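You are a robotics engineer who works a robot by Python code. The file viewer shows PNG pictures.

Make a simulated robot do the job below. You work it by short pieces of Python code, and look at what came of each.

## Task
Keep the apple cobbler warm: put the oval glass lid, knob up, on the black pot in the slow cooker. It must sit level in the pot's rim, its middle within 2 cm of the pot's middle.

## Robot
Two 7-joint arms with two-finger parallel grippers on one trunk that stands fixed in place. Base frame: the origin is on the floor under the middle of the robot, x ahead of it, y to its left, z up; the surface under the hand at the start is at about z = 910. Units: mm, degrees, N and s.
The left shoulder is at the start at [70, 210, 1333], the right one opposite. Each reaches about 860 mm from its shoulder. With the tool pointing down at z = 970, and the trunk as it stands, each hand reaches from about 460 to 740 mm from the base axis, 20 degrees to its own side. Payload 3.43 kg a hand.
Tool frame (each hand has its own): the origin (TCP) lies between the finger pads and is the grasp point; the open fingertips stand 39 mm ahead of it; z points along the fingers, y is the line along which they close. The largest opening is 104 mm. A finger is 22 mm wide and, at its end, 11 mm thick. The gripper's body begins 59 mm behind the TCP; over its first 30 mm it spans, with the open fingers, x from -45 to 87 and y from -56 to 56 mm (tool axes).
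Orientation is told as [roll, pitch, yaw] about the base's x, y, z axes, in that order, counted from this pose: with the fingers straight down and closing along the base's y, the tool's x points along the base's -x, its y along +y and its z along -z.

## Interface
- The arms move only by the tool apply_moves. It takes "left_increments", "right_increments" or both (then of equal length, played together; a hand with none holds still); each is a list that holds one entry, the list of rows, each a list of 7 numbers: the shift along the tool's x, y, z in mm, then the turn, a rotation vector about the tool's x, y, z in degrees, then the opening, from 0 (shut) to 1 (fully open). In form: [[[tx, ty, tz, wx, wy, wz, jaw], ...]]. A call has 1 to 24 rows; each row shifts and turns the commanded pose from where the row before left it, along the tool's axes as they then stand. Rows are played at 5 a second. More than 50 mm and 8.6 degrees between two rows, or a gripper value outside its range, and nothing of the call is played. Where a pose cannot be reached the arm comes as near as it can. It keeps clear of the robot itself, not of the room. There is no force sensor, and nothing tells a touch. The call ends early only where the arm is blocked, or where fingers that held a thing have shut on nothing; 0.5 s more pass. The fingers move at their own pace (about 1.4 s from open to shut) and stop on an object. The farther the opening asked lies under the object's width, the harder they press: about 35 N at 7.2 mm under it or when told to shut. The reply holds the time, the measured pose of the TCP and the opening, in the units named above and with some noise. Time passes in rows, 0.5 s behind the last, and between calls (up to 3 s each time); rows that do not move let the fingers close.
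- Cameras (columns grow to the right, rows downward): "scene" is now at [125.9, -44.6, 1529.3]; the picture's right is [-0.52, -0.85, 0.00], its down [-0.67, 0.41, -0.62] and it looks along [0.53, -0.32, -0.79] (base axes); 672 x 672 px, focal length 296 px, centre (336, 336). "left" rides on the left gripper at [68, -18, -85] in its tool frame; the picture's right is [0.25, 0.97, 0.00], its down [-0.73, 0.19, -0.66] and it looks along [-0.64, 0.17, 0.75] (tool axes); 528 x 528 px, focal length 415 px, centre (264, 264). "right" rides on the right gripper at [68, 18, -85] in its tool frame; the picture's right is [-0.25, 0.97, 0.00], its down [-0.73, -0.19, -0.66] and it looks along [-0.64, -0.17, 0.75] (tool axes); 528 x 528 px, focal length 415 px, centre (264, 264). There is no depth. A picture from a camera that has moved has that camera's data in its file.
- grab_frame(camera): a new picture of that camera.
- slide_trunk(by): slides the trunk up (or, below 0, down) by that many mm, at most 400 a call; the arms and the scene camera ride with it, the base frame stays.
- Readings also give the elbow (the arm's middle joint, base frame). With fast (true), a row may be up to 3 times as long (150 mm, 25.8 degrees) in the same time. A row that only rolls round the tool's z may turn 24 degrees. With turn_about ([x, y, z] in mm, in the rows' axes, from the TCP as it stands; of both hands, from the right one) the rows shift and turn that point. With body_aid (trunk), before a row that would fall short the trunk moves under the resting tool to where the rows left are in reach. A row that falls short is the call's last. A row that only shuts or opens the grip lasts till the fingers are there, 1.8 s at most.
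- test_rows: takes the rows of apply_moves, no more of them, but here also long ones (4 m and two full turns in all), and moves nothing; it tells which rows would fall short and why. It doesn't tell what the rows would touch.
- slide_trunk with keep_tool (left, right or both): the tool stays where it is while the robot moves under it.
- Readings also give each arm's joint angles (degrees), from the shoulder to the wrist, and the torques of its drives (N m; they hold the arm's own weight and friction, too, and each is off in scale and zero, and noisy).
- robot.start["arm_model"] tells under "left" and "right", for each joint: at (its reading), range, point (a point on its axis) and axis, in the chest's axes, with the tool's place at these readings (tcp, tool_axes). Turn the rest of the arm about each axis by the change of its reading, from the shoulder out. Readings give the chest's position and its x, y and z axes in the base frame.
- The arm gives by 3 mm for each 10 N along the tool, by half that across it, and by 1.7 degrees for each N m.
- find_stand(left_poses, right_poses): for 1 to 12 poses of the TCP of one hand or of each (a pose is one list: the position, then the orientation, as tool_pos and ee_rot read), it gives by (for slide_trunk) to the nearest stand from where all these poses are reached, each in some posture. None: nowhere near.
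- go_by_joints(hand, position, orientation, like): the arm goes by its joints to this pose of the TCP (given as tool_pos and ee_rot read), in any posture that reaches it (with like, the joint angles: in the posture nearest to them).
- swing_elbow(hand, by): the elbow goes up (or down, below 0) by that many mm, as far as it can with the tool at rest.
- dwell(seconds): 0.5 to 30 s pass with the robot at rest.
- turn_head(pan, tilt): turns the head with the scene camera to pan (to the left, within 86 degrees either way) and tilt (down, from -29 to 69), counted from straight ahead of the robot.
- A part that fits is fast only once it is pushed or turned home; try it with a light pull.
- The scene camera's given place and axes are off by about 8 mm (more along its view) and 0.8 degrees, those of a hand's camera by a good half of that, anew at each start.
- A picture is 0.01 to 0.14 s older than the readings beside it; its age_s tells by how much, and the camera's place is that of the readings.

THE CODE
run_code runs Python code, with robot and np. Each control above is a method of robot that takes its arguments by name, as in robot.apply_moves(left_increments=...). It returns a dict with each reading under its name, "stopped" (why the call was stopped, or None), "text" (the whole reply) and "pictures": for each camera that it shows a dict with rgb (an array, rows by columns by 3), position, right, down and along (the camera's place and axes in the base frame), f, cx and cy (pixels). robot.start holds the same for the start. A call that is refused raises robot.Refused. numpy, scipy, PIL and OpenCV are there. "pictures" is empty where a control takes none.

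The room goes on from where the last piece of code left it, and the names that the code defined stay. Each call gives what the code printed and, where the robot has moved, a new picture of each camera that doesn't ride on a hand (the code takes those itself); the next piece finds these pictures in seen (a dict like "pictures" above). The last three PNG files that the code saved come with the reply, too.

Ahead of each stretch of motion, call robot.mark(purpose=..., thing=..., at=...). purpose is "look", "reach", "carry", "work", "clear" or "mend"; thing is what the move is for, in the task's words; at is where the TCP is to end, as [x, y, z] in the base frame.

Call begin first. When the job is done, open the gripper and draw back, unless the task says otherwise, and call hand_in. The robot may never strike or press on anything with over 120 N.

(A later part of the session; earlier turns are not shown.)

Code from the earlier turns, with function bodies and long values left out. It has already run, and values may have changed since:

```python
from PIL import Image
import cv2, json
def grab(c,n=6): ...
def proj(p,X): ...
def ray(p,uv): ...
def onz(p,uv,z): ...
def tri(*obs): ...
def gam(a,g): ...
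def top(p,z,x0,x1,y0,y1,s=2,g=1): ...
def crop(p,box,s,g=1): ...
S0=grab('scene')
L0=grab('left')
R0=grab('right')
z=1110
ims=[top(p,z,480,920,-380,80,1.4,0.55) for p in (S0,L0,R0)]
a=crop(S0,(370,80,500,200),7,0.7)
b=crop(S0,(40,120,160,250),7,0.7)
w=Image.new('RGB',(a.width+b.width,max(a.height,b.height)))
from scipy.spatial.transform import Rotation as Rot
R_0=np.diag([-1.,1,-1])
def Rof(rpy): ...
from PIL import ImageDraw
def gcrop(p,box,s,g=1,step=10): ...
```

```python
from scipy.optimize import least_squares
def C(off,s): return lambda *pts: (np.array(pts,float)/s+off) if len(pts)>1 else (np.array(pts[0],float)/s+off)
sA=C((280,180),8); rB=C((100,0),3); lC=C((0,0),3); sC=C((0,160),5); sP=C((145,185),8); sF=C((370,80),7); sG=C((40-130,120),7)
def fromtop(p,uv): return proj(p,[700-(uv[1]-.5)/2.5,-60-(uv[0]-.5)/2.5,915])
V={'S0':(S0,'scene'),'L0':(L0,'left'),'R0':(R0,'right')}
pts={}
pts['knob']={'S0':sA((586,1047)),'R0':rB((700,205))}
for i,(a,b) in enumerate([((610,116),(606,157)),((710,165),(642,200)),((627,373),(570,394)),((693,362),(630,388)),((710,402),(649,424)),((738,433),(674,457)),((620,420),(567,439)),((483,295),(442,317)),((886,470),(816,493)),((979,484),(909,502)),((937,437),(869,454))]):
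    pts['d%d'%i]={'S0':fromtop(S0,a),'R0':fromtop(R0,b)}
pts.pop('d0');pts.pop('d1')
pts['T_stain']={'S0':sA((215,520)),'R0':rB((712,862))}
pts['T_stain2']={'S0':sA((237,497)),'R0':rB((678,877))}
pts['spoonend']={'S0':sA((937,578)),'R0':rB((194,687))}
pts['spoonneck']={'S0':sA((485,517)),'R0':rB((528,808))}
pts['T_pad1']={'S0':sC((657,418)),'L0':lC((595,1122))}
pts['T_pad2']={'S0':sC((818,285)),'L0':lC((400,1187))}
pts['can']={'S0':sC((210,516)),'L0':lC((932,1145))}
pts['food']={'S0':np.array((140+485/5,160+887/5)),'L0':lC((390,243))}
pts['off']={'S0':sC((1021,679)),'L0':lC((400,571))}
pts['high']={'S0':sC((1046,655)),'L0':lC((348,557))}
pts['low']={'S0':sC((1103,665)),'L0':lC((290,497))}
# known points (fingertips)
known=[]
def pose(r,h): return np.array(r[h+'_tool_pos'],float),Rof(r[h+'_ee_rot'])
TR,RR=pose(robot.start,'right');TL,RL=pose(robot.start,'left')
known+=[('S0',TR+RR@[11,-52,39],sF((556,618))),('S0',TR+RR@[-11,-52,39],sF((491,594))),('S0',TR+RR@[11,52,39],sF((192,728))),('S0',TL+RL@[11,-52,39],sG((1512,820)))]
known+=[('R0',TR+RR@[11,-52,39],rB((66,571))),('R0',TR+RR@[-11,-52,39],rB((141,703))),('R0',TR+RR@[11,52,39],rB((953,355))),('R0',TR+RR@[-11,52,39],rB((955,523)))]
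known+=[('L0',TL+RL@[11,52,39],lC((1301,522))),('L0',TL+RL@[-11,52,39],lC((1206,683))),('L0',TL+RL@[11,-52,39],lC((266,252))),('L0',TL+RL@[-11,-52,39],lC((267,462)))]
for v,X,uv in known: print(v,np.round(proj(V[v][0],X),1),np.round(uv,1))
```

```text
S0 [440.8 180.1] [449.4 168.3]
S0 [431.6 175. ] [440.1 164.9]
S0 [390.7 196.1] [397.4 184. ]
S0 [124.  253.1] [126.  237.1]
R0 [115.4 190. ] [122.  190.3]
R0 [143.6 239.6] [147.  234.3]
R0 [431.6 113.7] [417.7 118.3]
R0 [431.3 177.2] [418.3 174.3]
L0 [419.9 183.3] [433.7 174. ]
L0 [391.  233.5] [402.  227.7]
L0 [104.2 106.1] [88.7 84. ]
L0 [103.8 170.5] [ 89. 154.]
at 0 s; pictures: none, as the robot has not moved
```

```python
curves={}
curves['lid']={'init':[560,-350,915,160,122,48],'obs':{
 'S0':sA((128,1110),(140,1040),(185,975),(270,917),(380,875),(600,862),(720,882),(850,932),(960,1010),(1030,1110),(1049,1190),(1020,1280),(940,1353),(820,1402),(660,1420),(500,1405),(350,1355),(230,1282),(155,1195)),
 'R0':rB((306,20),(303,100),(322,200),(370,295),(460,390),(560,452),(660,483),(800,482),(900,445),(1040,300),(1066,200),(1066,110),(1036,10))}}
curves['bowlw']={'init':[950,-680,980,65,65,0],'circ':1,'obs':{'S0':sA((522,232),(690,138),(862,238),(700,318),(575,295),(580,160),(810,172),(820,295)),'R0':rB((177,995),(290,920),(438,1010),(320,1088),(215,938),(390,948),(225,1065),(405,1066))}}
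curves['bowlb']={'init':[1100,-560,980,65,65,0],'circ':1,'obs':{'S0':sA((136,178),(300,82),(463,160),(290,251),(190,108),(410,102),(185,232),(410,222)),'R0':rB((447,1115),(570,1039),(683,1108),(490,1058),(645,1058),(480,1163),(655,1155))}}
curves['pot']={'init':[800,-170,1100,185,145,48],'obs':{
 'S0':sP((330,178),(420,150),(560,120),(720,110),(880,120),(1020,152),(1130,198),(1230,275)),
 'L0':lC((10,1077),(100,1094),(190,1098)),
 'R0':rB((924,900),(938,965),(975,1025),(1030,1075),(1065,1097))},'w':0.7}
CAMS=['scene','left','right']
def corr(p,c):
    q=dict(p);M=np.stack([p['right'],p['down'],p['along']],1)
    U,_,Vt=np.linalg.svd(M);M=U@Vt
    q['position']=p['position']+M@c[:3]
    M2=M@Rot.from_rotvec(np.radians(c[3:6])).as_matrix()
    q['right'],q['down'],q['along']=M2.T
    if len(c)>6:q['f']=p['f']*(1+c[6]/100)
    return q
def ell(e,n=180):
    t=np.linspace(0,2*np.pi,n+1);a=np.radians(e[5])
    x=e[3]*np.cos(t);y=e[4]*np.sin(t)
    return np.stack([e[0]+x*np.cos(a)-y*np.sin(a),e[1]+x*np.sin(a)+y*np.cos(a),np.full_like(t,e[2])],1)
def elld(p,e,uv):
    a=np.radians(e[5])
    def F(uv):
        X=onz(p,uv,e[2])[:,:2]-e[:2]
        return np.hypot((X[:,0]*np.cos(a)+X[:,1]*np.sin(a))/e[3],(-X[:,0]*np.sin(a)+X[:,1]*np.cos(a))/e[4])-1
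    f=F(uv);return f/np.hypot((F(uv+[.1,0])-f)*10,(F(uv+[0,.1])-f)*10)
def BA(zsig=8,fsig=0.7,verbose=True,extra=None):
    pn=[k for k in pts if len(pts[k])>1];cn=list(curves);vn=list(V)
    x0=np.concatenate([np.zeros(21),[910],np.zeros(6*len(vn))]+[tri(*[(V[v][0],uv) for v,uv in pts[k].items()])[0] for k in pn]+[curves[k]['init'] for k in cn]).astype(float)
    def unpack(x):
        cam={c:x[7*i:7*i+7] for i,c in enumerate(CAMS)};o=22
        vv={v:x[o+6*i:o+6*i+6] for i,v in enumerate(vn)};o+=6*len(vn)
        X={k:x[o+3*i:o+3*i+3] for i,k in enumerate(pn)};o+=3*len(pn)
        E={k:x[o+6*i:o+6*i+6] for i,k in enumerate(cn)}
        W={v:corr(corr(V[v][0],cam[V[v][1]]),vv[v]) for v in vn}
        return cam,x[21],vv,X,E,W
    def res(x,lab=False):
        cam,zt,vv,X,E,W=unpack(x);r=[]
        r.append(('cs',cam['scene']/[5,5,9,.6,.6,.6,fsig]))
        for c in ('left','right'): r.append((c,cam[c]/[3,3,6,.4,.4,.4,fsig]))
        for v in vn: r.append(('v'+v,vv[v]/[.4,.4,.4,.07,.07,.07]))
        r.append(('zt',np.array([(zt-910)/zsig])))
        for v,Xk,uv in known: r.append(('k'+v,(proj(W[v],Xk)-uv)/(1.2 if V[v][1]=='scene' else 4)))
        for k in pn:
            for v,uv in pts[k].items(): r.append((k+v,(proj(W[v],X[k])-uv)/0.7))
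            if k.startswith('T_'): r.append((k+'z',np.array([(X[k][2]-zt-(3 if 'pad' in k else 0))/(2 if 'pad' in k else .5)])))
        for k in cn:
            for v,uv in curves[k]['obs'].items(): r.append((k+v,elld(W[v],E[k],uv)*curves[k].get('w',1)))
            if curves[k].get('circ'): r.append((k+'c',np.array([E[k][3]-E[k][4],E[k][5]])*5))
        if extra: r+=extra(X,E,zt,W)
        return r if lab else np.concatenate([a for _,a in r])
    s=least_squares(res,x0,loss='soft_l1',f_scale=1.5,x_scale='jac',max_nfev=60)
    cam,zt,vv,X,E,W=unpack(s.x)
    sd=np.sqrt(np.diag(np.linalg.pinv(s.jac.T@s.jac)));o=22+6*len(vn)
    if verbose:
        np.set_printoptions(precision=1,suppress=True,linewidth=160)
        for c in cam: print(c,cam[c])
        print('zt',zt,sd[21],'cost',s.cost)
        for i,k in enumerate(pn): print(k,X[k],sd[o+3*i:o+3*i+3])
        o+=3*len(pn)
        for i,k in enumerate(cn): print(k,E[k],sd[o+6*i:o+6*i+6])
        for l,a in res(s.x,True):
            if np.abs(a).max()>2: print('  big',l,a)
    return cam,zt,X,E,W
def ex(X,E,zt,W):
    return [('lidknob',(X['knob'][:2]-E['lid'][:2])/1.),('potshape',np.array([(E['pot'][3]-E['pot'][4]-E['lid'][3]+E['lid'][4])/2,(E['pot'][3]-E['lid'][3]-18)/6]))]
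cam,zt,X,E,W=BA(extra=ex)
```

```text
scene [-4.9 13.4  9.2  0.  -0.4 -0.4  0.2]
left [-1.   1.5 11.1  0.1  0.5 -0.3  0.2]
right [ 2.1  2.5 -8.1  0.3 -0.5 -0.  -0. ]
zt 910.6033420045865 5.894266727086763 cost 17.071585825014292
knob [ 554.8 -346.8  946.5] [2.9 2.  4.6]
d2 [ 535.9 -288.7  924.2] [2.9 1.9 4.9]
d3 [ 537.6 -312.9  927.2] [2.9 1.9 4.8]
d4 [ 523.7 -320.2  925.6] [2.8 1.9 4.8]
d5 [ 510.2 -330.2  927.6] [2.7 1.9 4.7]
d6 [ 518.5 -287.1  922.6] [2.8 1.9 4.8]
d7 [ 569.  -236.1  917.6] [3.2 2.  5. ]
d8 [ 495.6 -386.2  928.6] [2.6 2.1 4.8]
d9 [ 492.3 -423.2  926.1] [2.6 2.3 5. ]
d10 [ 511.6 -407.5  924.7] [2.7 2.2 5. ]
T_stain [ 924.1 -392.9  910.6] [7.  3.6 5.9]
T_stain2 [ 932.1 -413.2  910.6] [7.1 3.7 5.9]
spoonend [ 730.6 -633.   912.8] [6.6 6.2 8.5]
spoonneck [ 842.1 -482.6  928.2] [7.7 4.1 7.7]
T_pad1 [1230.   117.3  913.6] [11.2  5.   6.2]
T_pad2 [1352.1  -12.4  913.6] [13.   4.9  6.2]
can [ 992.1  277.9 1056.3] [19.2  8.7 12. ]
food [644.5 -56.8 925.2] [4.3 2.1 6.6]
off [ 740.7  -28.9 1004.2] [5.1 2.1 5.8]
high [ 725.3  -44.1 1025.4] [4.7 2.  5.3]
low [ 706.   -65.4 1024.4] [4.4 2.  5.2]
lid [ 554.9 -346.5  914.6  155.4  121.7   46.6] [3.  2.1 4.2 1.2 1.1 1. ]
bowlw [ 917.7 -632.   977.4   74.2   74.2    0. ] [10.   6.9  7.9  1.6  1.6  0.2]
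bowlb [1054.6 -512.4  976.7   74.1   74.1   -0. ] [11.9  5.4  7.8  1.6  1.6  0.2]
pot [ 811.7 -156.5 1105.7  178.   144.    37.3] [9.5 5.1 4.2 5.4 6.  8.6]
  big cs [-1.   2.7  1.   0.  -0.6 -0.6  0.3]
at 0 s; pictures: none, as the robot has not moved
```

```python
def Rt(yaw,t,flip=False):
    R=Rot.from_euler('z',yaw,degrees=True).as_matrix()@Rot.from_euler('y',-t,degrees=True).as_matrix()@R_0
    return R@np.diag([-1,-1,1]) if flip else R
def rpy(R): return Rot.from_matrix(R@R_0.T).as_euler('xyz',degrees=True)
AM=robot.start['arm_model']['right']
def fk(q,cp=np.array(robot.start['chest position']),ca=np.array(robot.start['chest axes']).T):
    R=np.eye(3);t=np.zeros(3);js=[]
    for i in range(7):
        a=np.array(AM['axis'][i]);p=np.array(AM['point'][i]);js.append(cp+ca@(R@p+t))
        Ri=Rot.from_rotvec(a/np.linalg.norm(a)*np.radians(q[i]-AM['at'][i])).as_matrix()
        t=R@(p-Ri@p)+t;R=R@Ri
    return cp+ca@(R@AM['tcp']+t),ca@R@np.array(AM['tool_axes']).T,js
lo,hi=np.array(AM['range']).T
def ik(T,R,q0,dz=0):
    def f(q):
        p,Rr,_=fk(q);return np.concatenate([p+[0,0,dz]-T,np.degrees(Rot.from_matrix(Rr@R.T).as_rotvec())*4,(q-q0)*0.02])
    s=least_squares(f,np.clip(q0,lo+1.1,hi-1.1),bounds=(lo+1,hi-1));return s.x,np.linalg.norm(s.fun[:6])
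q0=np.array(AM['at'])
print(fk(q0)[0])
Kn=np.array([555,-347,946.]);Kp=np.array([812,-157,1131.])
for flip in (False,True):
  for t in (20,25,30,35,40,45,50):
    R=Rt(47,t,flip);z=R[:,2]
    ps=[Kn-45*z,Kn-45*z+[0,0,230],Kp-45*z+[0,0,40],Kp-45*z]
    r=robot.find_stand(right_poses=[list(map(float,p))+list(map(float,rpy(R))) for p in ps])
    q=q0;o=[]
    for p in ps: q,e=ik(p,R,q);o.append((q,e))
    print(flip,t,r['text'][:150].replace('\n',' '),'|',o[0][0],round(o[0][1],1),o[3][0],round(o[3][1],1))
```

```text
[ 472.1 -400.4 1345. ]
False 20 by: None | [-65.  138.5  13.3  92.6  -9.3  15.2  95.8] 0.0 [-65.  146.   52.7  75.7 -32.   18.9  98.9] 127.0
False 25 by: None | [-65.  135.9  11.   93.5  -2.7  14.1  94.3] 0.0 [-65.  146.   50.8  75.6 -27.9  19.2 100.4] 113.6
False 30 by: None | [-65.  137.3   2.6  93.7  11.1  13.2  96.5] 0.4 [-65.  146.   48.6  75.5 -23.4  19.3 102. ] 101.3
False 35 by: None | [-65.  134.6   1.1  94.7  16.4  12.2  94.5] 6.2 [-65.  146.   46.2  75.6 -18.5  19.2 103.7] 90.3
False 40 by: None | [-65.  131.1   1.1  95.6  19.6  11.8  91.7] 13.7 [-65.  146.   43.6  75.8 -13.2  18.6 105.6] 81.0
False 45 by: None | [-65.  127.8   1.2  96.4  22.4  11.8  89.2] 22.7 [-65.  146.   40.7  76.2  -7.5  17.7 107.6] 73.8
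False 50 by: 0.0 | [-65.  124.7   1.3  97.1  25.   12.2  87. ] 32.8 [-65.  146.   37.6  76.9  -1.4  16.2 109.5] 69.2
True 20 by: None | [-65.  136.4  24.7  47.9 -83.   76.7 171. ] 268.2 [-65.  146.   68.5  34.9 -83.   47.3 171. ] 346.0
True 25 by: None | [-65.  133.8  26.4  48.5 -83.   77.1 171. ] 265.2 [-65.  146.   67.1  34.2 -83.   50.9 171. ] 340.5
True 30 by: None | [-65.  131.3  27.9  49.1 -83.   77.6 171. ] 262.9 [-65.  146.   65.7  33.6 -83.   54.5 171. ] 335.7
True 35 by: None | [-65.  128.9  29.2  49.8 -83.   78.3 171. ] 261.4 [-65.  146.   64.1  33.2 -83.   58.2 171. ] 331.7
True 40 by: None | [-65.  126.6  30.4  50.6 -83.   79.  171. ] 260.7 [-65.  146.   62.6  32.8 -83.   61.8 171. ] 328.6
True 45 by: None | [-65.  124.4  31.4  51.4 -83.   79.9 171. ] 260.9 [-65.  146.   60.9  32.6 -83.   65.6 171. ] 326.3
True 50 by: 0.0 | [-65.  122.2  32.3  52.2 -83.   80.8 171. ] 262.0 [-65.  146.   59.2  32.4 -83.   69.3 171. ] 325.1
at 0 s; pictures: scene
```

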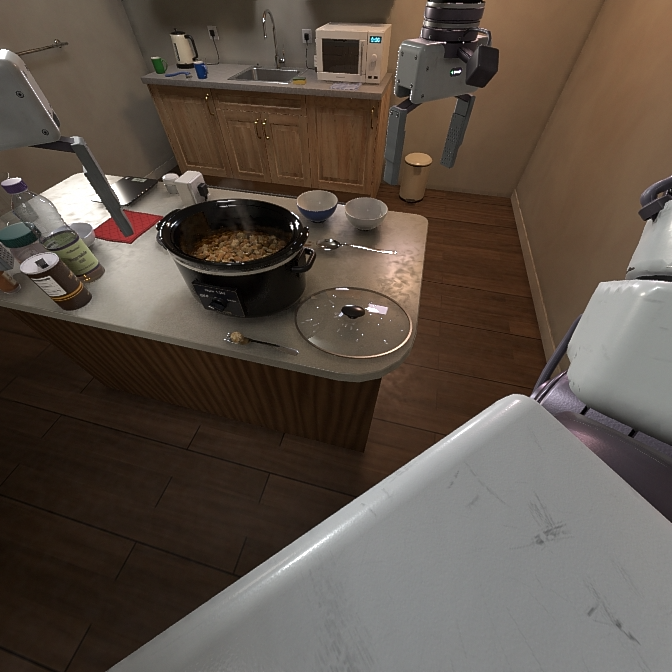

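```python
import time
AX=np.array(AM['axis']);AX/=np.linalg.norm(AX,axis=1,keepdims=True);PT=np.array(AM['point']);AT=np.array(AM['at'])
KK=[np.array([[0,-a[2],a[1]],[a[2],0,-a[0]],[-a[1],a[0],0]]) for a in AX];KK2=[k@k for k in KK]
CP=np.array(robot.start['chest position']);CA=np.array(robot.start['chest axes']).T
def fkj(q,dz=0):
    R=CA.copy();t=CP+[5,-1,dz-1];js=np.zeros((7,3));ax=np.zeros((7,3))
    for i in range(7):
        js[i]=R@PT[i]+t;ax[i]=R@AX[i];th=np.radians(q[i]-AT[i])
        Ri=np.eye(3)+np.sin(th)*KK[i]+(1-np.cos(th))*KK2[i]
        t=R@(PT[i]-Ri@PT[i])+t;R=R@Ri
    return R@AM['tcp']+t,R@np.array(AM['tool_axes']).T,js,ax
def ik2(T,R,q,dz=0,it=80,m=2):
    q=np.clip(np.array(q,float),lo+m,hi-m)
    for k in range(it):
        p,Rr,js,ax=fkj(q,dz);e=np.concatenate([T-p,Rot.from_matrix(R@Rr.T).as_rotvec()*300])
        if np.linalg.norm(e)<0.05:break
        J=np.vstack([np.cross(ax,p-js).T,ax.T*300]);free=np.ones(7,bool)
        for _ in range(3):
            Jf=J*free;d=np.degrees(Jf.T@np.linalg.solve(Jf@Jf.T+(25+20*np.linalg.norm(e))*np.eye(6),e))
            bad=((q<=lo+m)&(d<0))|((q>=hi-m)&(d>0))
            if not bad.any():break
            free&=~bad
        d*=min(1,12/max(np.abs(d).max(),1e-9));q=np.clip(q+d,lo+m,hi-m)
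    return q,np.linalg.norm(e)
rng=np.random.default_rng(0)
t0=time.time()
for t in (25,30,35,40,45,50,55):
    R=Rt(47,t);z=R[:,2];out=[]
    for k in range(25):
        q,e=ik2(Kp-45*z,R,rng.uniform(lo,hi));out.append((e,q))
    out.sort(key=lambda a:a[0])
    print(t,time.time()-t0)
    for e,q in out[:6]: print('  ',round(e,1),q,fkj(q)[2][3])
```

```text
25 0.6642546653747559
   9.2 [ 90.    1.3  19.3   4.   -0.1 -77.  -51. ] [ 430.5 -228.6 1360.7]
   9.3 [ 89.9   1.2  19.3   4.2  -0.1 -77.2 -51. ] [ 430.5 -228.4 1360.1]
   9.3 [ 89.9   1.2  19.3   4.2  -0.1 -77.2 -51. ] [ 430.5 -228.4 1360. ]
   9.5 [ 84.8  -0.6  19.3  16.   -0.1 -83.6 -51. ] [ 432.  -217.4 1328.5]
   20.0 [  97.     1.  -145.     9.   -36.2   64.3   95. ] [ 431.4 -199.3 1351. ]
   20.7 [ 101.8    5.2 -145.    23.1  -28.8   57.8  102.7] [ 428.4 -225.8 1380.8]
30 1.279036045074463
   0.0 [ 82.1  -0.2  23.6  20.6  -4.  -83.3 -50.1] [ 431.3 -221.4 1310.8]
   0.0 [ 87.7  -0.6  26.8  10.1  16.1 -77.2 -68.6] [ 431.7 -220.8 1344.7]
   4.2 [  96.6    3.5 -145.    10.9  -26.6   63.6  101.5] [ 431.7 -215.2 1348.6]
   4.2 [  96.6    3.5 -145.    10.9  -26.6   63.6  101.5] [ 431.7 -215.2 1348.6]
   4.2 [  96.6    3.5 -145.    10.9  -26.6   63.6  101.5] [ 431.7 -215.2 1348.6]
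   4.3 [  99.3    5.8 -145.    18.6  -23.5   59.7  104.6] [ 430.1 -229.4 1365.1]
35 1.698256254196167
   0.0 [ 77.3   1.2  27.8  28.  -26.3 -83.8 -32.8] [ 427.7 -232.2 1280.6]
   0.0 [ 83.    6.2  20.3  13.1 -37.7 -73.3 -20.9] [ 428.4 -259.8 1317.6]
   0.0 [ 103.2   12.1 -145.    33.3  -12.6   50.1  112. ] [ 423.  -268.1 1388.1]
   0.0 [  97.4    6.6 -131.4   14.9  -37.4   54.8   87.6] [ 430.6 -229.2 1358. ]
   0.0 [ 77.   -4.1  28.6  33.7  10.1 -87.2 -65.8] [ 427.8 -199.9 1278.4]
   0.0 [  97.4    6.7 -131.4   14.9  -37.4   54.8   87.6] [ 430.6 -229.3 1358.1]
40 1.9855475425720215
   0.0 [ 104.7   16.6 -144.2   41.9   -6.3   43.   114.1] [ 416.  -295.4 1395.9]
   0.0 [ 78.5   6.8  23.5  20.3 -48.1 -72.2 -13.4] [ 425.4 -265.  1289.7]
   0.0 [ 85.9  10.3  11.8   4.2 -49.  -58.9 -11.1] [ 425.2 -280.  1336.7]
   0.0 [ 73.5  -5.9  33.7  41.7   7.7 -88.6 -67.1] [ 423.1 -191.2 1255.3]
   0.0 [  83.8   -5.4   41.8   25.    45.   -76.6 -103.4] [ 431.5 -197.5 1316.6]
   0.0 [  96.3   10.5 -111.7   16.8  -49.5   42.8   70.8] [ 429.1 -247.5 1360.1]
45 2.3387064933776855
   0.0 [ 100.    22.5 -120.2   43.8  -26.6   35.3   91.9] [ 411.3 -322.5 1375.6]
   0.0 [ 105.    20.  -144.7   47.5    0.6   37.4  116.2] [ 410.2 -315.9 1396.2]
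   0.0 [ 70.4  -4.   41.   44.  -25.6 -87.2 -41.6] [ 418.4 -205.7 1234.6]
   0.0 [ 93.8  19.1 -94.3  29.6 -51.5  28.4  65.4] [ 420.5 -298.4 1352.9]
   0.0 [ 85.3  12.5   3.2   4.  -58.1 -46.6  -2.3] [ 423.3 -289.3 1334.3]
   0.0 [  77.6   -8.    41.5   38.7   39.1  -83.6 -100.4] [ 426.7 -181.2 1278.3]
50 2.8751163482666016
   0.0 [ 102.2   25.2 -132.6   51.3   -6.3   32.7  105.6] [ 403.3 -341.9 1381.9]
   0.0 [ 69.2  -2.7  45.9  43.4 -40.2 -83.9 -31.8] [ 415.7 -215.8 1225.4]
   0.0 [ 100.7   26.1 -126.1   50.7  -13.    32.3   99.8] [ 403.  -344.9 1375.6]
   0.0 [ 73.7  -9.9  45.4  47.2  30.  -86.5 -95.7] [ 421.  -171.1 1253.5]
   0.0 [  80.9   -8.3   53.3   36.9   51.3  -77.8 -118.5] [ 428.9 -183.3 1293.7]
   0.0 [ 87.   21.3 -67.8  28.7 -60.1  13.5  48.9] [ 416.9 -313.6 1325.7]
55 3.355163097381592
   0.0 [ 100.8   27.9 -132.5   54.4    0.3   29.4  106.4] [ 398.  -357.4 1372.8]
   0.0 [ 85.2  28.7 -77.6  44.3 -46.5  18.7  62.4] [ 400.9 -355.2 1311.4]
   0.0 [  94.     2.2  111.2   23.4   68.6  -31.5 -161.1] [ 429.3 -252.6 1346. ]
   0.0 [ 78.5  20.7 -34.6  27.6 -66.4  -6.7  30.8] [ 412.  -320.4 1289. ]
   0.0 [ 100.7   28.  -132.2   54.4   -0.    29.4  106.2] [ 397.9 -357.6 1372.5]
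   0.0 [ 81.7  25.8 -61.1  37.9 -56.7  10.7  49.7] [ 405.6 -341.4 1298.7]
at 0 s; pictures: none, as the robot has not moved
```

```python
print('wall foot',onz(W['S0'],np.array([[513,200],[530,275],[548,360]]),0))
qB=np.array([110,45,-120,85,-40,30,100.])
R=Rt(47,35);z=R[:,2]
q=qB
for p in [Kn-145*z,Kn-45*z,Kn-45*z+[0,0,230],Kp-45*z+[0,0,40],Kp-45*z]:
    q,e=ik2(p,R,q);print(p,q,round(e,1),fkj(q)[2][3])
def camat(T,R):
    M=RR.T@np.stack([W['R0'][k] for k in('right','down','along')],1);o=RR.T@(W['R0']['position']-TR)
    p=dict(W['R0']);p['position']=T+R@o;p['right'],p['down'],p['along']=(R@M).T;return p
for T,t in [([480,-420,1290],15),([470,-440,1260],15),([470,-440,1260],22),([460,-450,1200],25)]:
    T=np.array(T,float);R=Rt(47,t);q,e=ik2(T,R,qB);c=camat(T,R)
    uv=proj(c,ell(E['pot']))
    path=np.array([fkj(q0+(q-q0)*s)[0] for s in np.linspace(0,1,11)])
    print(T,t,q,round(e,1),'elbow',fkj(q)[2][3],'pot',uv.min(0),uv.max(0),'knob',proj(c,Kn));print(path.T)
```

```text
wall foot [[ 1738.  -3086.6     0. ]
 [  895.3 -2243.8     0. ]
 [  325.  -1662.6     0. ]]
[ 498.3 -407.8 1064.8] [ 116.    77.9 -131.9  101.3  -40.3   15.9   70. ] 0.0 [ 171.3 -553.3 1356.3]
[ 537.4 -365.9  982.9] [  99.1   65.2 -133.7   94.3  -20.8   11.8   75. ] 0.0 [ 245.8 -523.9 1338.3]
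[ 537.4 -365.9 1212.9] [ 133.3   68.2 -127.7  100.4  -54.6   23.8   82.5] 0.0 [ 200.7 -531.5 1424.7]
[ 794.4 -175.9 1207.9] [ 102.9    8.4 -135.9   21.2  -32.4   56.3   95.4] 0.0 [ 426.  -242.  1389.8]
[ 794.4 -175.9 1167.9] [  99.7    9.7 -132.6   23.3  -32.5   51.4   93. ] 0.0 [ 427.9 -248.3 1371.3]
[ 480. -420. 1290.] 15 [ 150.6   56.3 -138.    91.7  -80.7   34.9   71.7] 0.0 elbow [ 200.1 -495.1 1507.5] pot [180.9 246.3] [396.9 370.6] knob [266.4  26.3]
[[ 477.1  410.1  344.2  306.7  307.6  339.   383.8  426.5  458.8  478.   480. ]
 [-401.4 -502.8 -567.5 -591.6 -578.5 -538.5 -485.8 -436.4 -403.9 -397.7 -420. ]
 [1344.  1369.3 1344.6 1285.9 1220.1 1170.9 1149.7 1155.7 1183.  1227.7 1290. ]]
[ 470. -440. 1260.] 15 [ 150.    61.  -139.    93.5  -80.4   31.4   69.7] 0.0 elbow [ 190.1 -511.9 1484.8] pot [191.1 280.4] [407.5 391.1] knob [280.2  62.2]
[[ 477.1  410.1  342.2  300.8  296.8  324.1  366.9  409.9  443.8  465.2  470. ]
 [-401.4 -503.2 -569.7 -596.8 -587.7 -551.7 -502.7 -455.8 -424.6 -418.4 -440. ]
 [1344.  1370.4 1347.5 1289.8 1222.5 1169.2 1142.1 1142.1 1163.9 1203.4 1260. ]]
[ 470. -440. 1260.] 22 [ 150.7   67.2 -135.6   94.9  -79.3   30.4   69.4] 0.0 elbow [ 171.5 -529.9 1458.9] pot [186. 244.] [398.1 346.6] knob [269.5  13.9]
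[[ 477.1  411.7  343.9  300.   292.   316.   357.8  402.1  438.5  462.1  470. ]
 [-401.4 -500.7 -567.8 -598.7 -595.4 -565.7 -521.3 -475.5 -441.2 -427.9 -440. ]
 [1344.  1374.6 1357.9 1305.8 1241.6 1188.  1158.6 1155.6 1174.5 1210.1 1260. ]]
[ 460. -450. 1200.] 25 [ 146.2   76.3 -134.4   99.5  -75.2   24.1   68. ] 0.0 elbow [ 151.9 -550.7 1407.8] pot [188.4 286.9] [404.5 363.6] knob [275.1  52.5]
[[ 477.1  414.   345.4  295.7  278.3  293.1  329.4  373.1  413.   443.   460. ]
 [-401.4 -499.3 -568.6 -605.  -609.5 -587.7 -549.3 -505.8 -469.  -448.5 -450. ]
 [1344.  1375.5 1363.4 1315.6 1251.3 1191.5 1151.1 1135.  1140.9 1163.9 1200. ]]
at 0 s; pictures: none, as the robot has not moved
```

```python
T1=np.array([475,-425,1265.]);R1=Rt(47,18);q1,e=ik2(T1,R1,qB);print(q1,e)
robot.mark(purpose='reach',thing='oval glass lid',at=[537,-366,985])
try:
    r=robot.go_by_joints(hand='right',position=T1.tolist(),orientation=rpy(R1).tolist(),like=q1.tolist())
    print(r['text'])
    R1v=grab('right');crop(R1v,(0,0,528,528),2.5,0.7).save('a.png')
except robot.Refused as ex_: print('refused',ex_)
```

```text
[ 149.7   62.2 -136.4   95.5  -78.8   31.3   72.7] 0.014823429090241376
time: 6.5
left_tool_pos: [509.3, 68.3, 1358.0]
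left_ee_rot: [0.1, 0.1, 0.0]
left_finger_gap: 104.0
left_joint angles: [139.6, 5.6, -118.5, 76.8, -83.9, 52.4, 151.0]
left_joint torques: [19.34, 3.16, 5.04, -5.6, -0.09, -0.25, 0.09]
left_elbow: [313.3, 216.6, 1596.5]
right_tool_pos: [474.6, -424.4, 1265.2]
right_ee_rot: [0.1, -17.8, 47.0]
right_finger_gap: 103.9
right_joint angles: [146.6, 63.0, -131.2, 94.9, -81.7, 29.9, 72.2]
right_joint torques: [12.67, -12.98, 8.18, -2.78, 0.6, 0.22, -0.06]
right_elbow: [188.5, -516.0, 1476.6]
trunk travel left (down, up): [-828.0, 112.0]
chest position: [3.9, -1.8, 1333.9]
chest axes: [[1.0, 0.0, -0.0036], [0.0, 1.0, 0.0018], [0.0036, -0.0018, 1.0]]
head pan, tilt: [-31.2, 51.7]
at 7 s; pictures: scene, a.png
```

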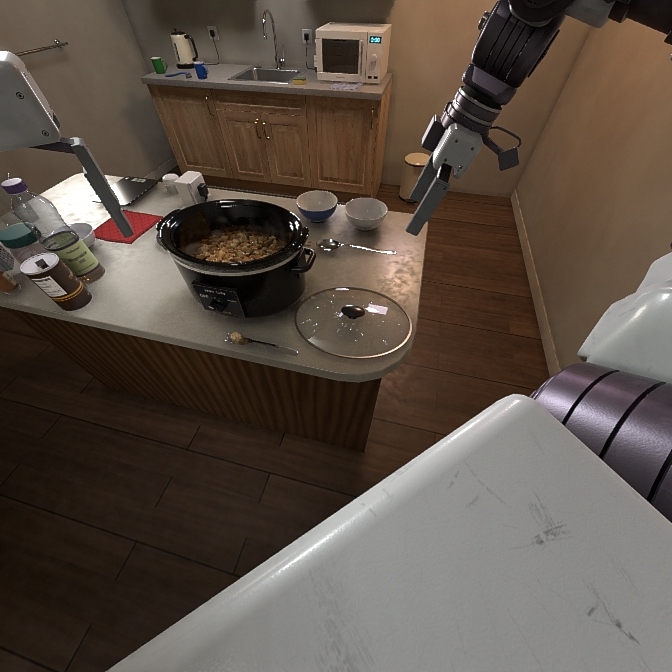

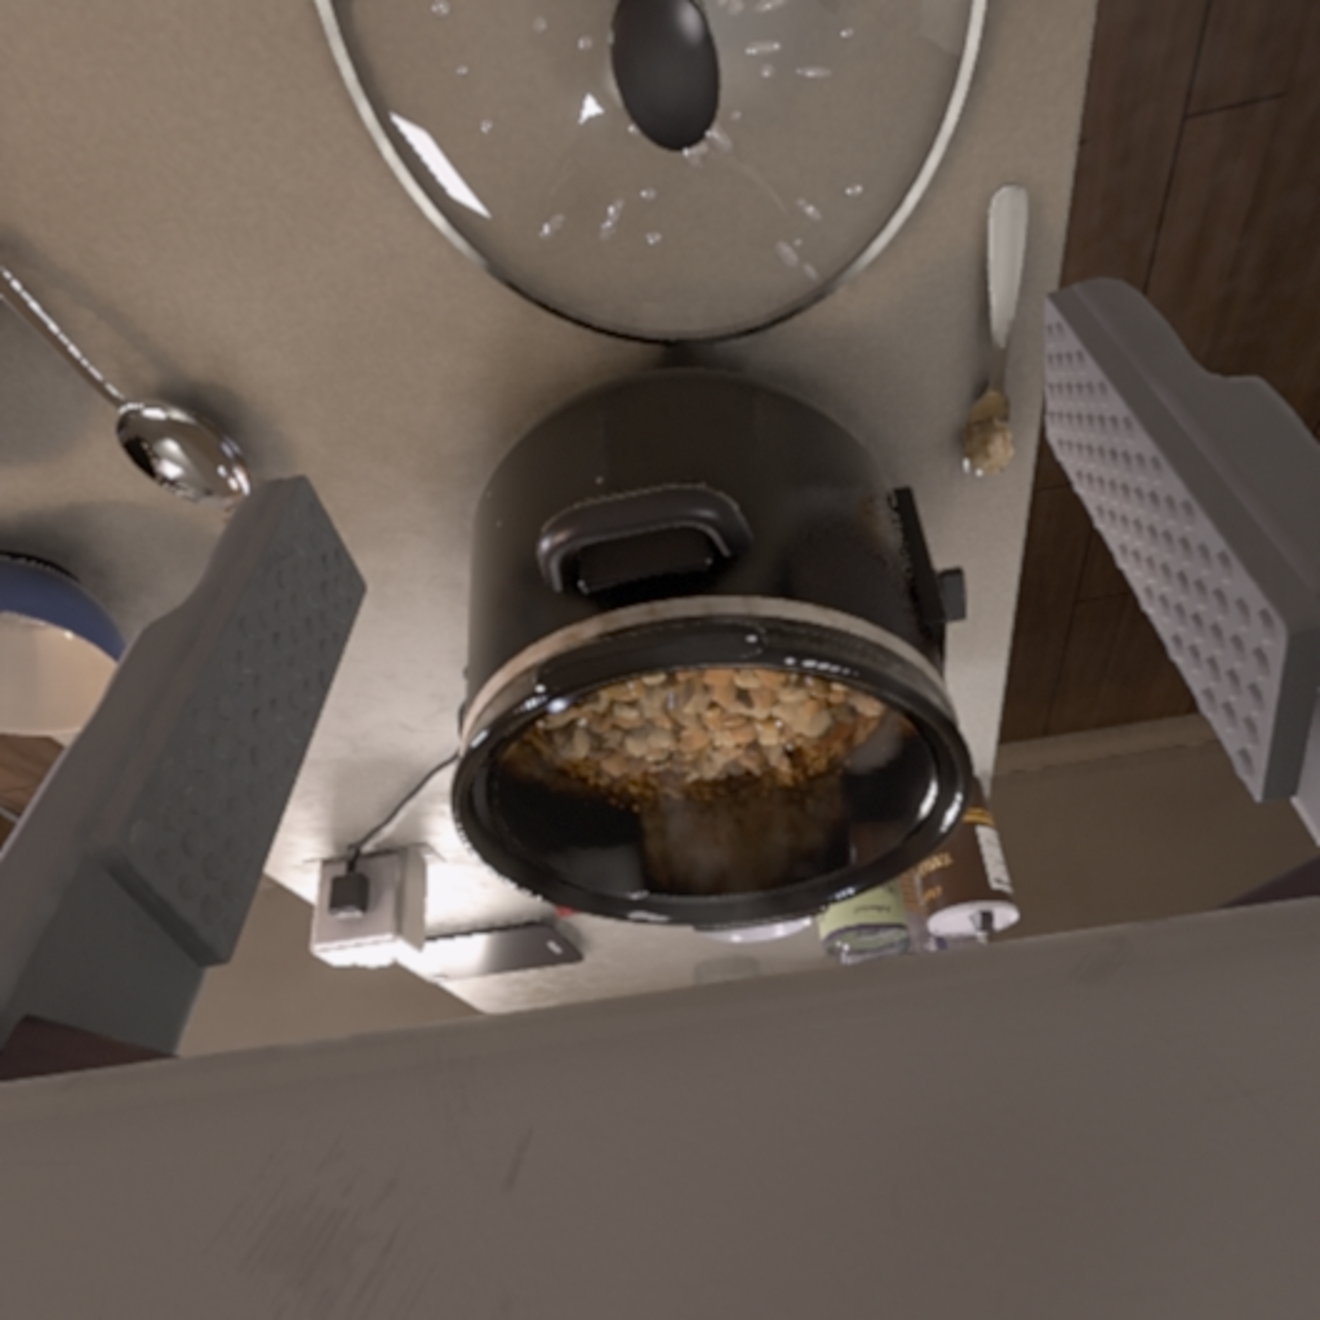

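```python
r1=r
S1=grab('scene')
crop(R1v,(170,180,400,385),6,0.5).save('a.png')
crop(R1v,(115,0,425,200),4.5,0.8).save('b.png')
crop(S1,(395,100,535,245),8,0.7).save('c.png')
```

```text
at 7 s; pictures: a.png, b.png, c.png
```

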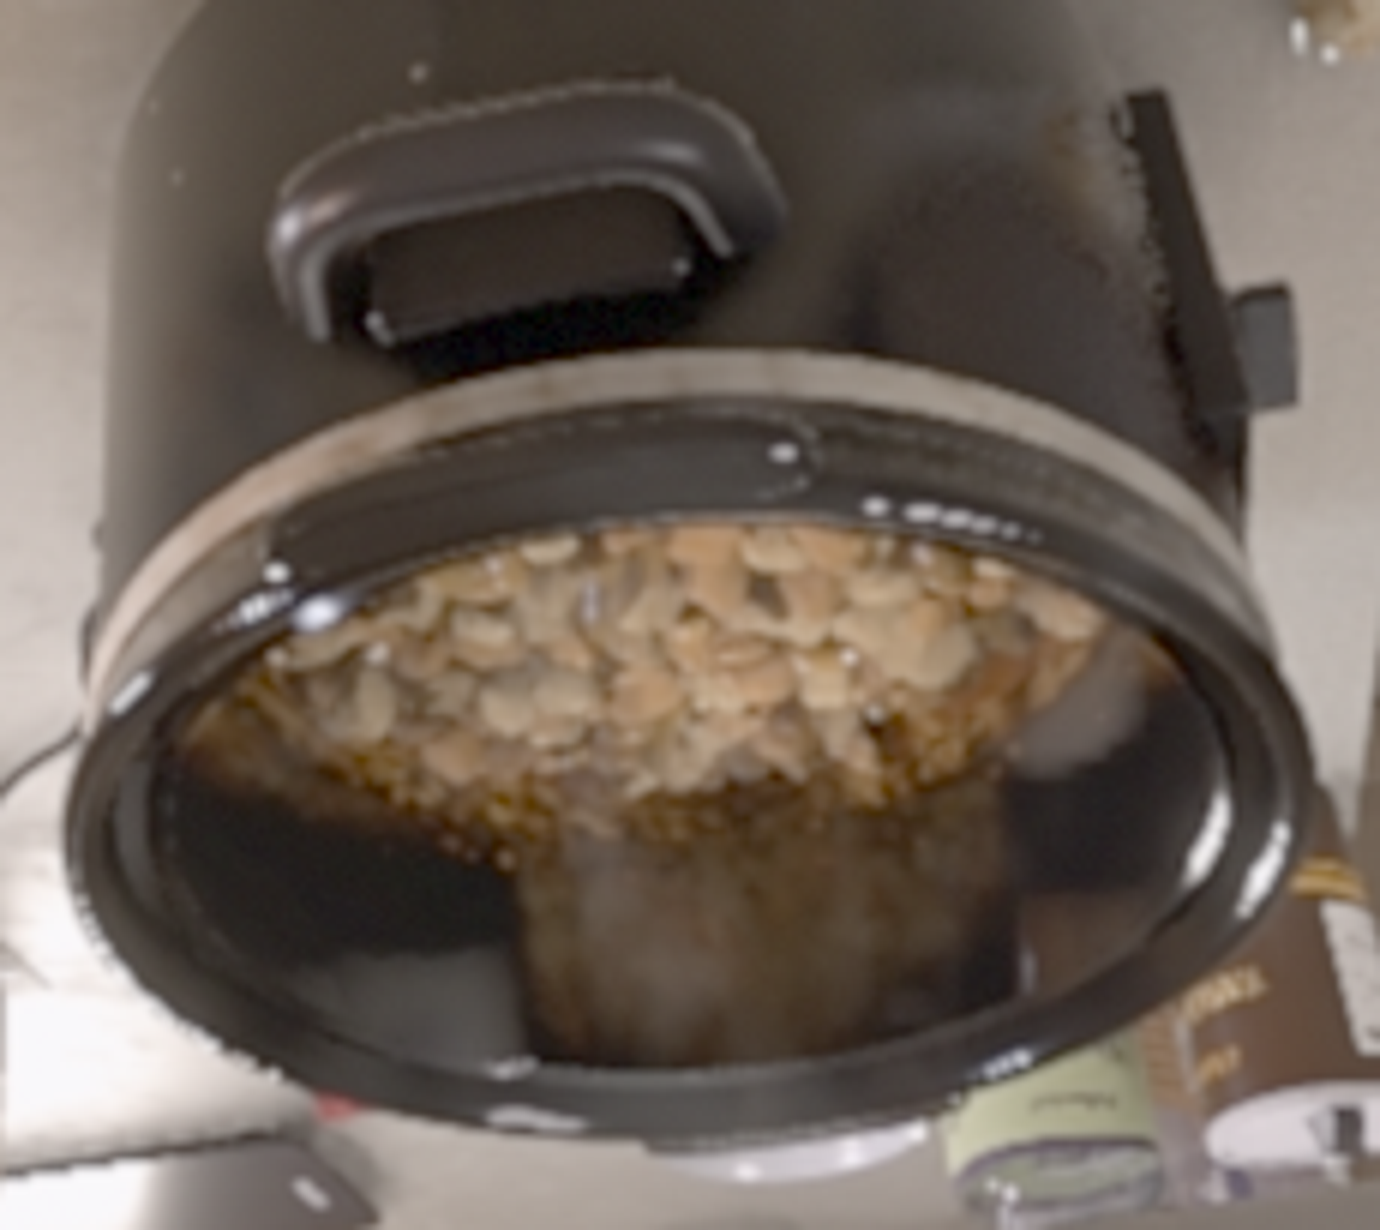

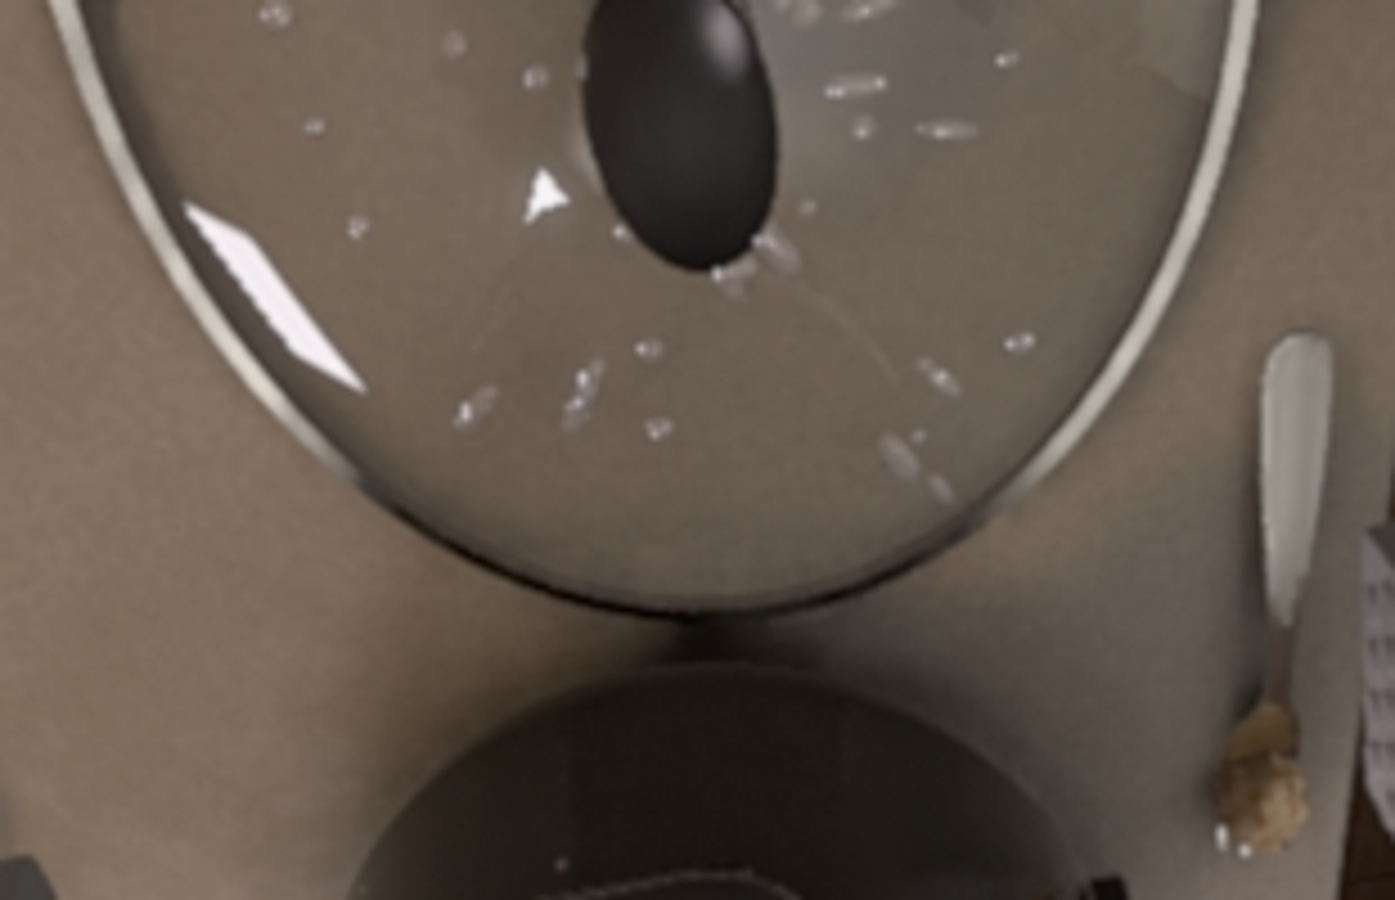

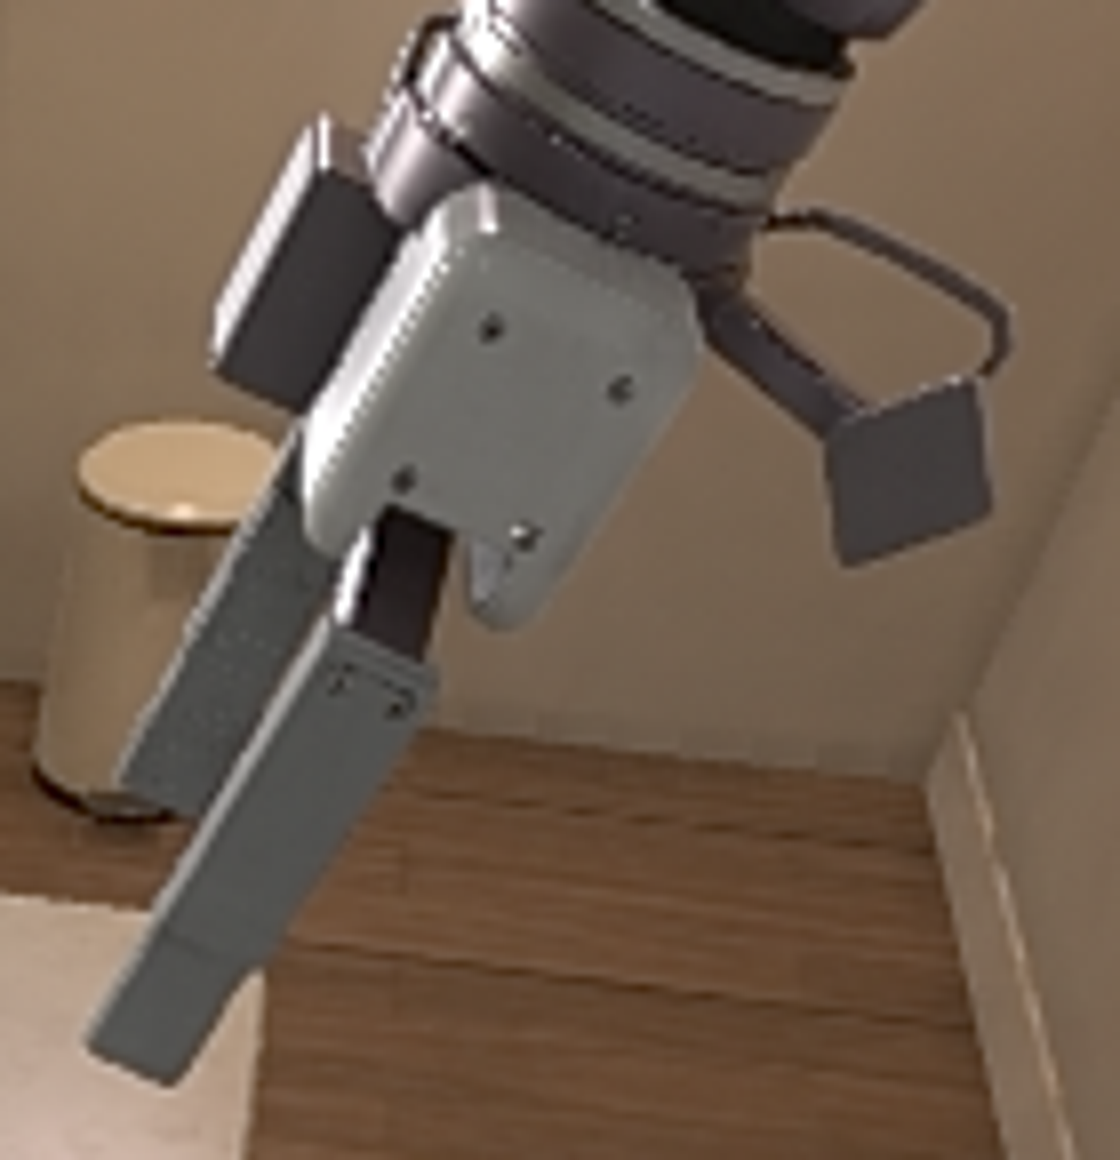

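```python
a1=C((170,180),6);b1=C((115,0),4.5);c1=C((395,100),8)
V['R1']=(R1v,'right');V['S1']=(S1,'scene')
for i,(a,b) in enumerate([((649,349),(786,316)),((658,428),(825,348)),((583,395),(774,364)),((475,408),(732,411)),((939,377),(953,199)),((899,456),(973,254)),((939,487),(1016,249)),((863,128),(798,131)),((358,227),(618,377)),((274,14),(523,323)),((454,44),(593,270)),((536,77),(636,250)),((807,207),(804,187))]):
    pts['e%d'%i]={'R1':b1(a),'R0':rB(b)}
pts['d7']['R1']=b1((1019,343));pts['d2']['R1']=b1((947,130));pts['d3']['R1']=b1((856,86));pts['d6']['R1']=b1((1006,60))
pts['food']['R1']=b1((1263,800));pts['can']['R1']=a1((1340,1128));pts['spoonneck']['R1']=np.array([123,405])/2.5
curves['lid']['obs']['R1']=b1((64,10),(105,130),(170,255),(250,375),(330,460),(450,546),(570,597),(700,614),(820,598),(930,550),(1050,460),(1135,345),(1200,200),(1242,30))
curves['lid']['obs']['S1']=curves['lid']['obs']['S0'][:0].reshape(0,2);curves['lid']['obs'].pop('S1')
curves['pot']['obs']['R1']=a1((75,770),(65,850),(95,935),(170,1015),(280,1078),(400,1113),(520,1135),(1050,1066),(1150,1012),(1250,935),(1305,840),(1312,770))
curves['band']={'init':[810,-157,1080,175,142,52],'obs':{
 'R1':a1((100,650),(160,560),(270,467),(400,401),(540,364),(700,348),(850,356),(1000,392),(1130,458),(1220,540)),
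 'S0':sP((250,612),(330,660),(430,698),(550,722),(680,730),(820,722),(950,696),(1060,655),(1150,600),(1220,545)),
 'L0':lC((215,553),(270,600),(330,665),(375,735),(403,800),(416,870))}}
TR1,RR1=pose(r1,'right')
known+=[('S1',TR1+RR1@[11,62,39],c1((170,1090))),('S1',TR1+RR1@[-11,62,39],c1((85,1050))),('S1',TR1+RR1@[-11,-52,39],c1((118,783)))]
for k in ('lid','bowlw','bowlb','pot'): curves[k]['init']=E[k]
def ex(X,E,zt,W):
    return [('lidknob',(X['knob'][:2]-E['lid'][:2])/1.),('potshape',np.array([(E['pot'][3]-E['pot'][4]-E['lid'][3]+E['lid'][4])/3,(E['pot'][3]-E['pot'][4]-E['band'][3]+E['band'][4])/1])),('conc',(E['pot'][[0,1,5]]-E['band'][[0,1,5]])*3)]
cam,zt,X,E,W=BA(extra=ex)
def overlay(p,box,s,es,g=0.55,P3=()):
    im=crop(p,box,s,g).convert('RGB');d=ImageDraw.Draw(im)
    for e,col in zip(es,['red','lime','cyan','yellow','magenta']*3):
        for u in (proj(p,ell(e,120))-box[:2])*s: d.ellipse([u[0]-1.2,u[1]-1.2,u[0]+1.2,u[1]+1.2],fill=col)
    for Xk in P3:
        u=(proj(p,Xk)-box[:2])*s;d.ellipse([u[0]-3,u[1]-3,u[0]+3,u[1]+3],fill='yellow')
    return im
overlay(W['R1'],(170,180,400,385),6,[E['pot'],E['band']]).save('a.png')
overlay(W['S0'],(145,185,325,290),8,[E['pot'],E['band']]).save('b.png')
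Image.fromarray(np.hstack([top(W[v],E['pot'][2],570,1050,-400,80,1.4,0.5) for v in('S0','L0','R1')])).save('c.png')
```

```text
scene [-3.  13.1  8.2 -0.1 -0.4 -0.4  0.2]
left [-1.3  1.9 10.6  0.1  0.6 -0.3  0.4]
right [ 1.5  2.9 -7.8  0.6 -0.2 -0.1 -0.4]
zt 911.9794054660665 4.96427095363773 cost 33.47534371503338
knob [ 551.4 -345.1  948.4] [1.4 1.2 3.3]
d2 [ 531.9 -287.2  927.1] [1.3 1.3 2.8]
d3 [ 533.7 -311.3  930. ] [1.3 1.2 2.8]
d4 [ 520.  -318.6  928.1] [1.5 1.2 3.7]
d5 [ 506.6 -328.6  930. ] [1.4 1.2 3.6]
d6 [ 514.4 -285.6  926.3] [1.3 1.2 2.8]
d7 [ 564.8 -234.5  920.1] [1.5 1.4 3. ]
d8 [ 492.3 -384.6  930.8] [1.5 1.2 3.8]
d9 [ 489.2 -421.5  928.1] [1.5 1.3 4. ]
d10 [ 508.3 -405.7  926.8] [1.6 1.3 4. ]
T_stain [ 918.8 -389.4  912. ] [5.2 2.4 5. ]
T_stain2 [ 926.7 -409.6  912. ] [5.1 2.4 5. ]
spoonend [ 726.7 -629.3  914.5] [5.1 4.5 7.3]
spoonneck [ 842.6 -481.7  923.9] [4.7 2.2 4.9]
T_pad1 [1225.2  118.8  914.8] [9.3 4.6 5.3]
T_pad2 [1346.2   -9.9  914.8] [10.8  4.5  5.3]
can [ 995.5  280.8 1053.2] [5.7 4.6 4. ]
food [645.7 -56.5 921.5] [2.  1.9 2.8]
off [ 742.5  -28.4 1001. ] [4.2 2.  5.2]
high [ 727.1  -43.7 1022.4] [3.9 2.  4.7]
low [ 707.7  -65.2 1021.4] [3.5 2.  4.6]
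e0 [ 607.1 -316.5  929.6] [2.3 1.7 4.6]
e1 [ 625.4 -302.   927. ] [2.5 1.8 4.7]
e2 [ 626.3 -323.1  927.9] [2.5 1.7 4.7]
e3 [ 644.6 -342.5  923.8] [2.8 1.6 5. ]
e4 [ 579.5 -249.6  926.5] [2.  2.  4.5]
e5 [ 604.4 -241.1  921.5] [2.3 2.2 4.7]
e6 [ 608.3 -223.5  917.7] [2.3 2.3 4.7]
e7 [ 539.5 -305.5  931.9] [1.7 1.6 4.3]
e8 [ 616.5 -386.9  925.8] [2.6 1.4 4.9]
e9 [ 584.5 -420.2  926.1] [2.3 1.3 4.9]
e10 [ 568.8 -388.1  932.2] [2.1 1.3 4.6]
e11 [ 566.  -370.4  931.7] [2.  1.3 4.5]
e12 [ 559.8 -305.   930.8] [1.8 1.6 4.3]
lid [ 551.5 -344.8  917.4  154.6  121.8   47.2] [1.3 1.1 2.3 0.9 0.7 0.8]
bowlw [ 912.2 -627.2  979.2   73.6   73.6    0. ] [7.5 4.7 6.6 1.3 1.3 0.2]
bowlb [1046.9 -507.5  979.    73.4   73.4   -0. ] [8.9 3.5 6.5 1.3 1.3 0.2]
pot [ 816.8 -151.5 1105.9  174.7  139.9   45.4] [2.6 1.6 2.5 2.  1.2 1.4]
band [ 816.7 -151.4 1070.2  168.1  134.    45.3] [2.6 1.6 2.4 2.  1.2 1.4]
  big cs [-0.6  2.6  0.9 -0.2 -0.7 -0.7  0.3]
  big potR0 [ 2.1  0.4 -0.5 -0.2  0.3]
at 7 s; pictures: a.png, b.png
```

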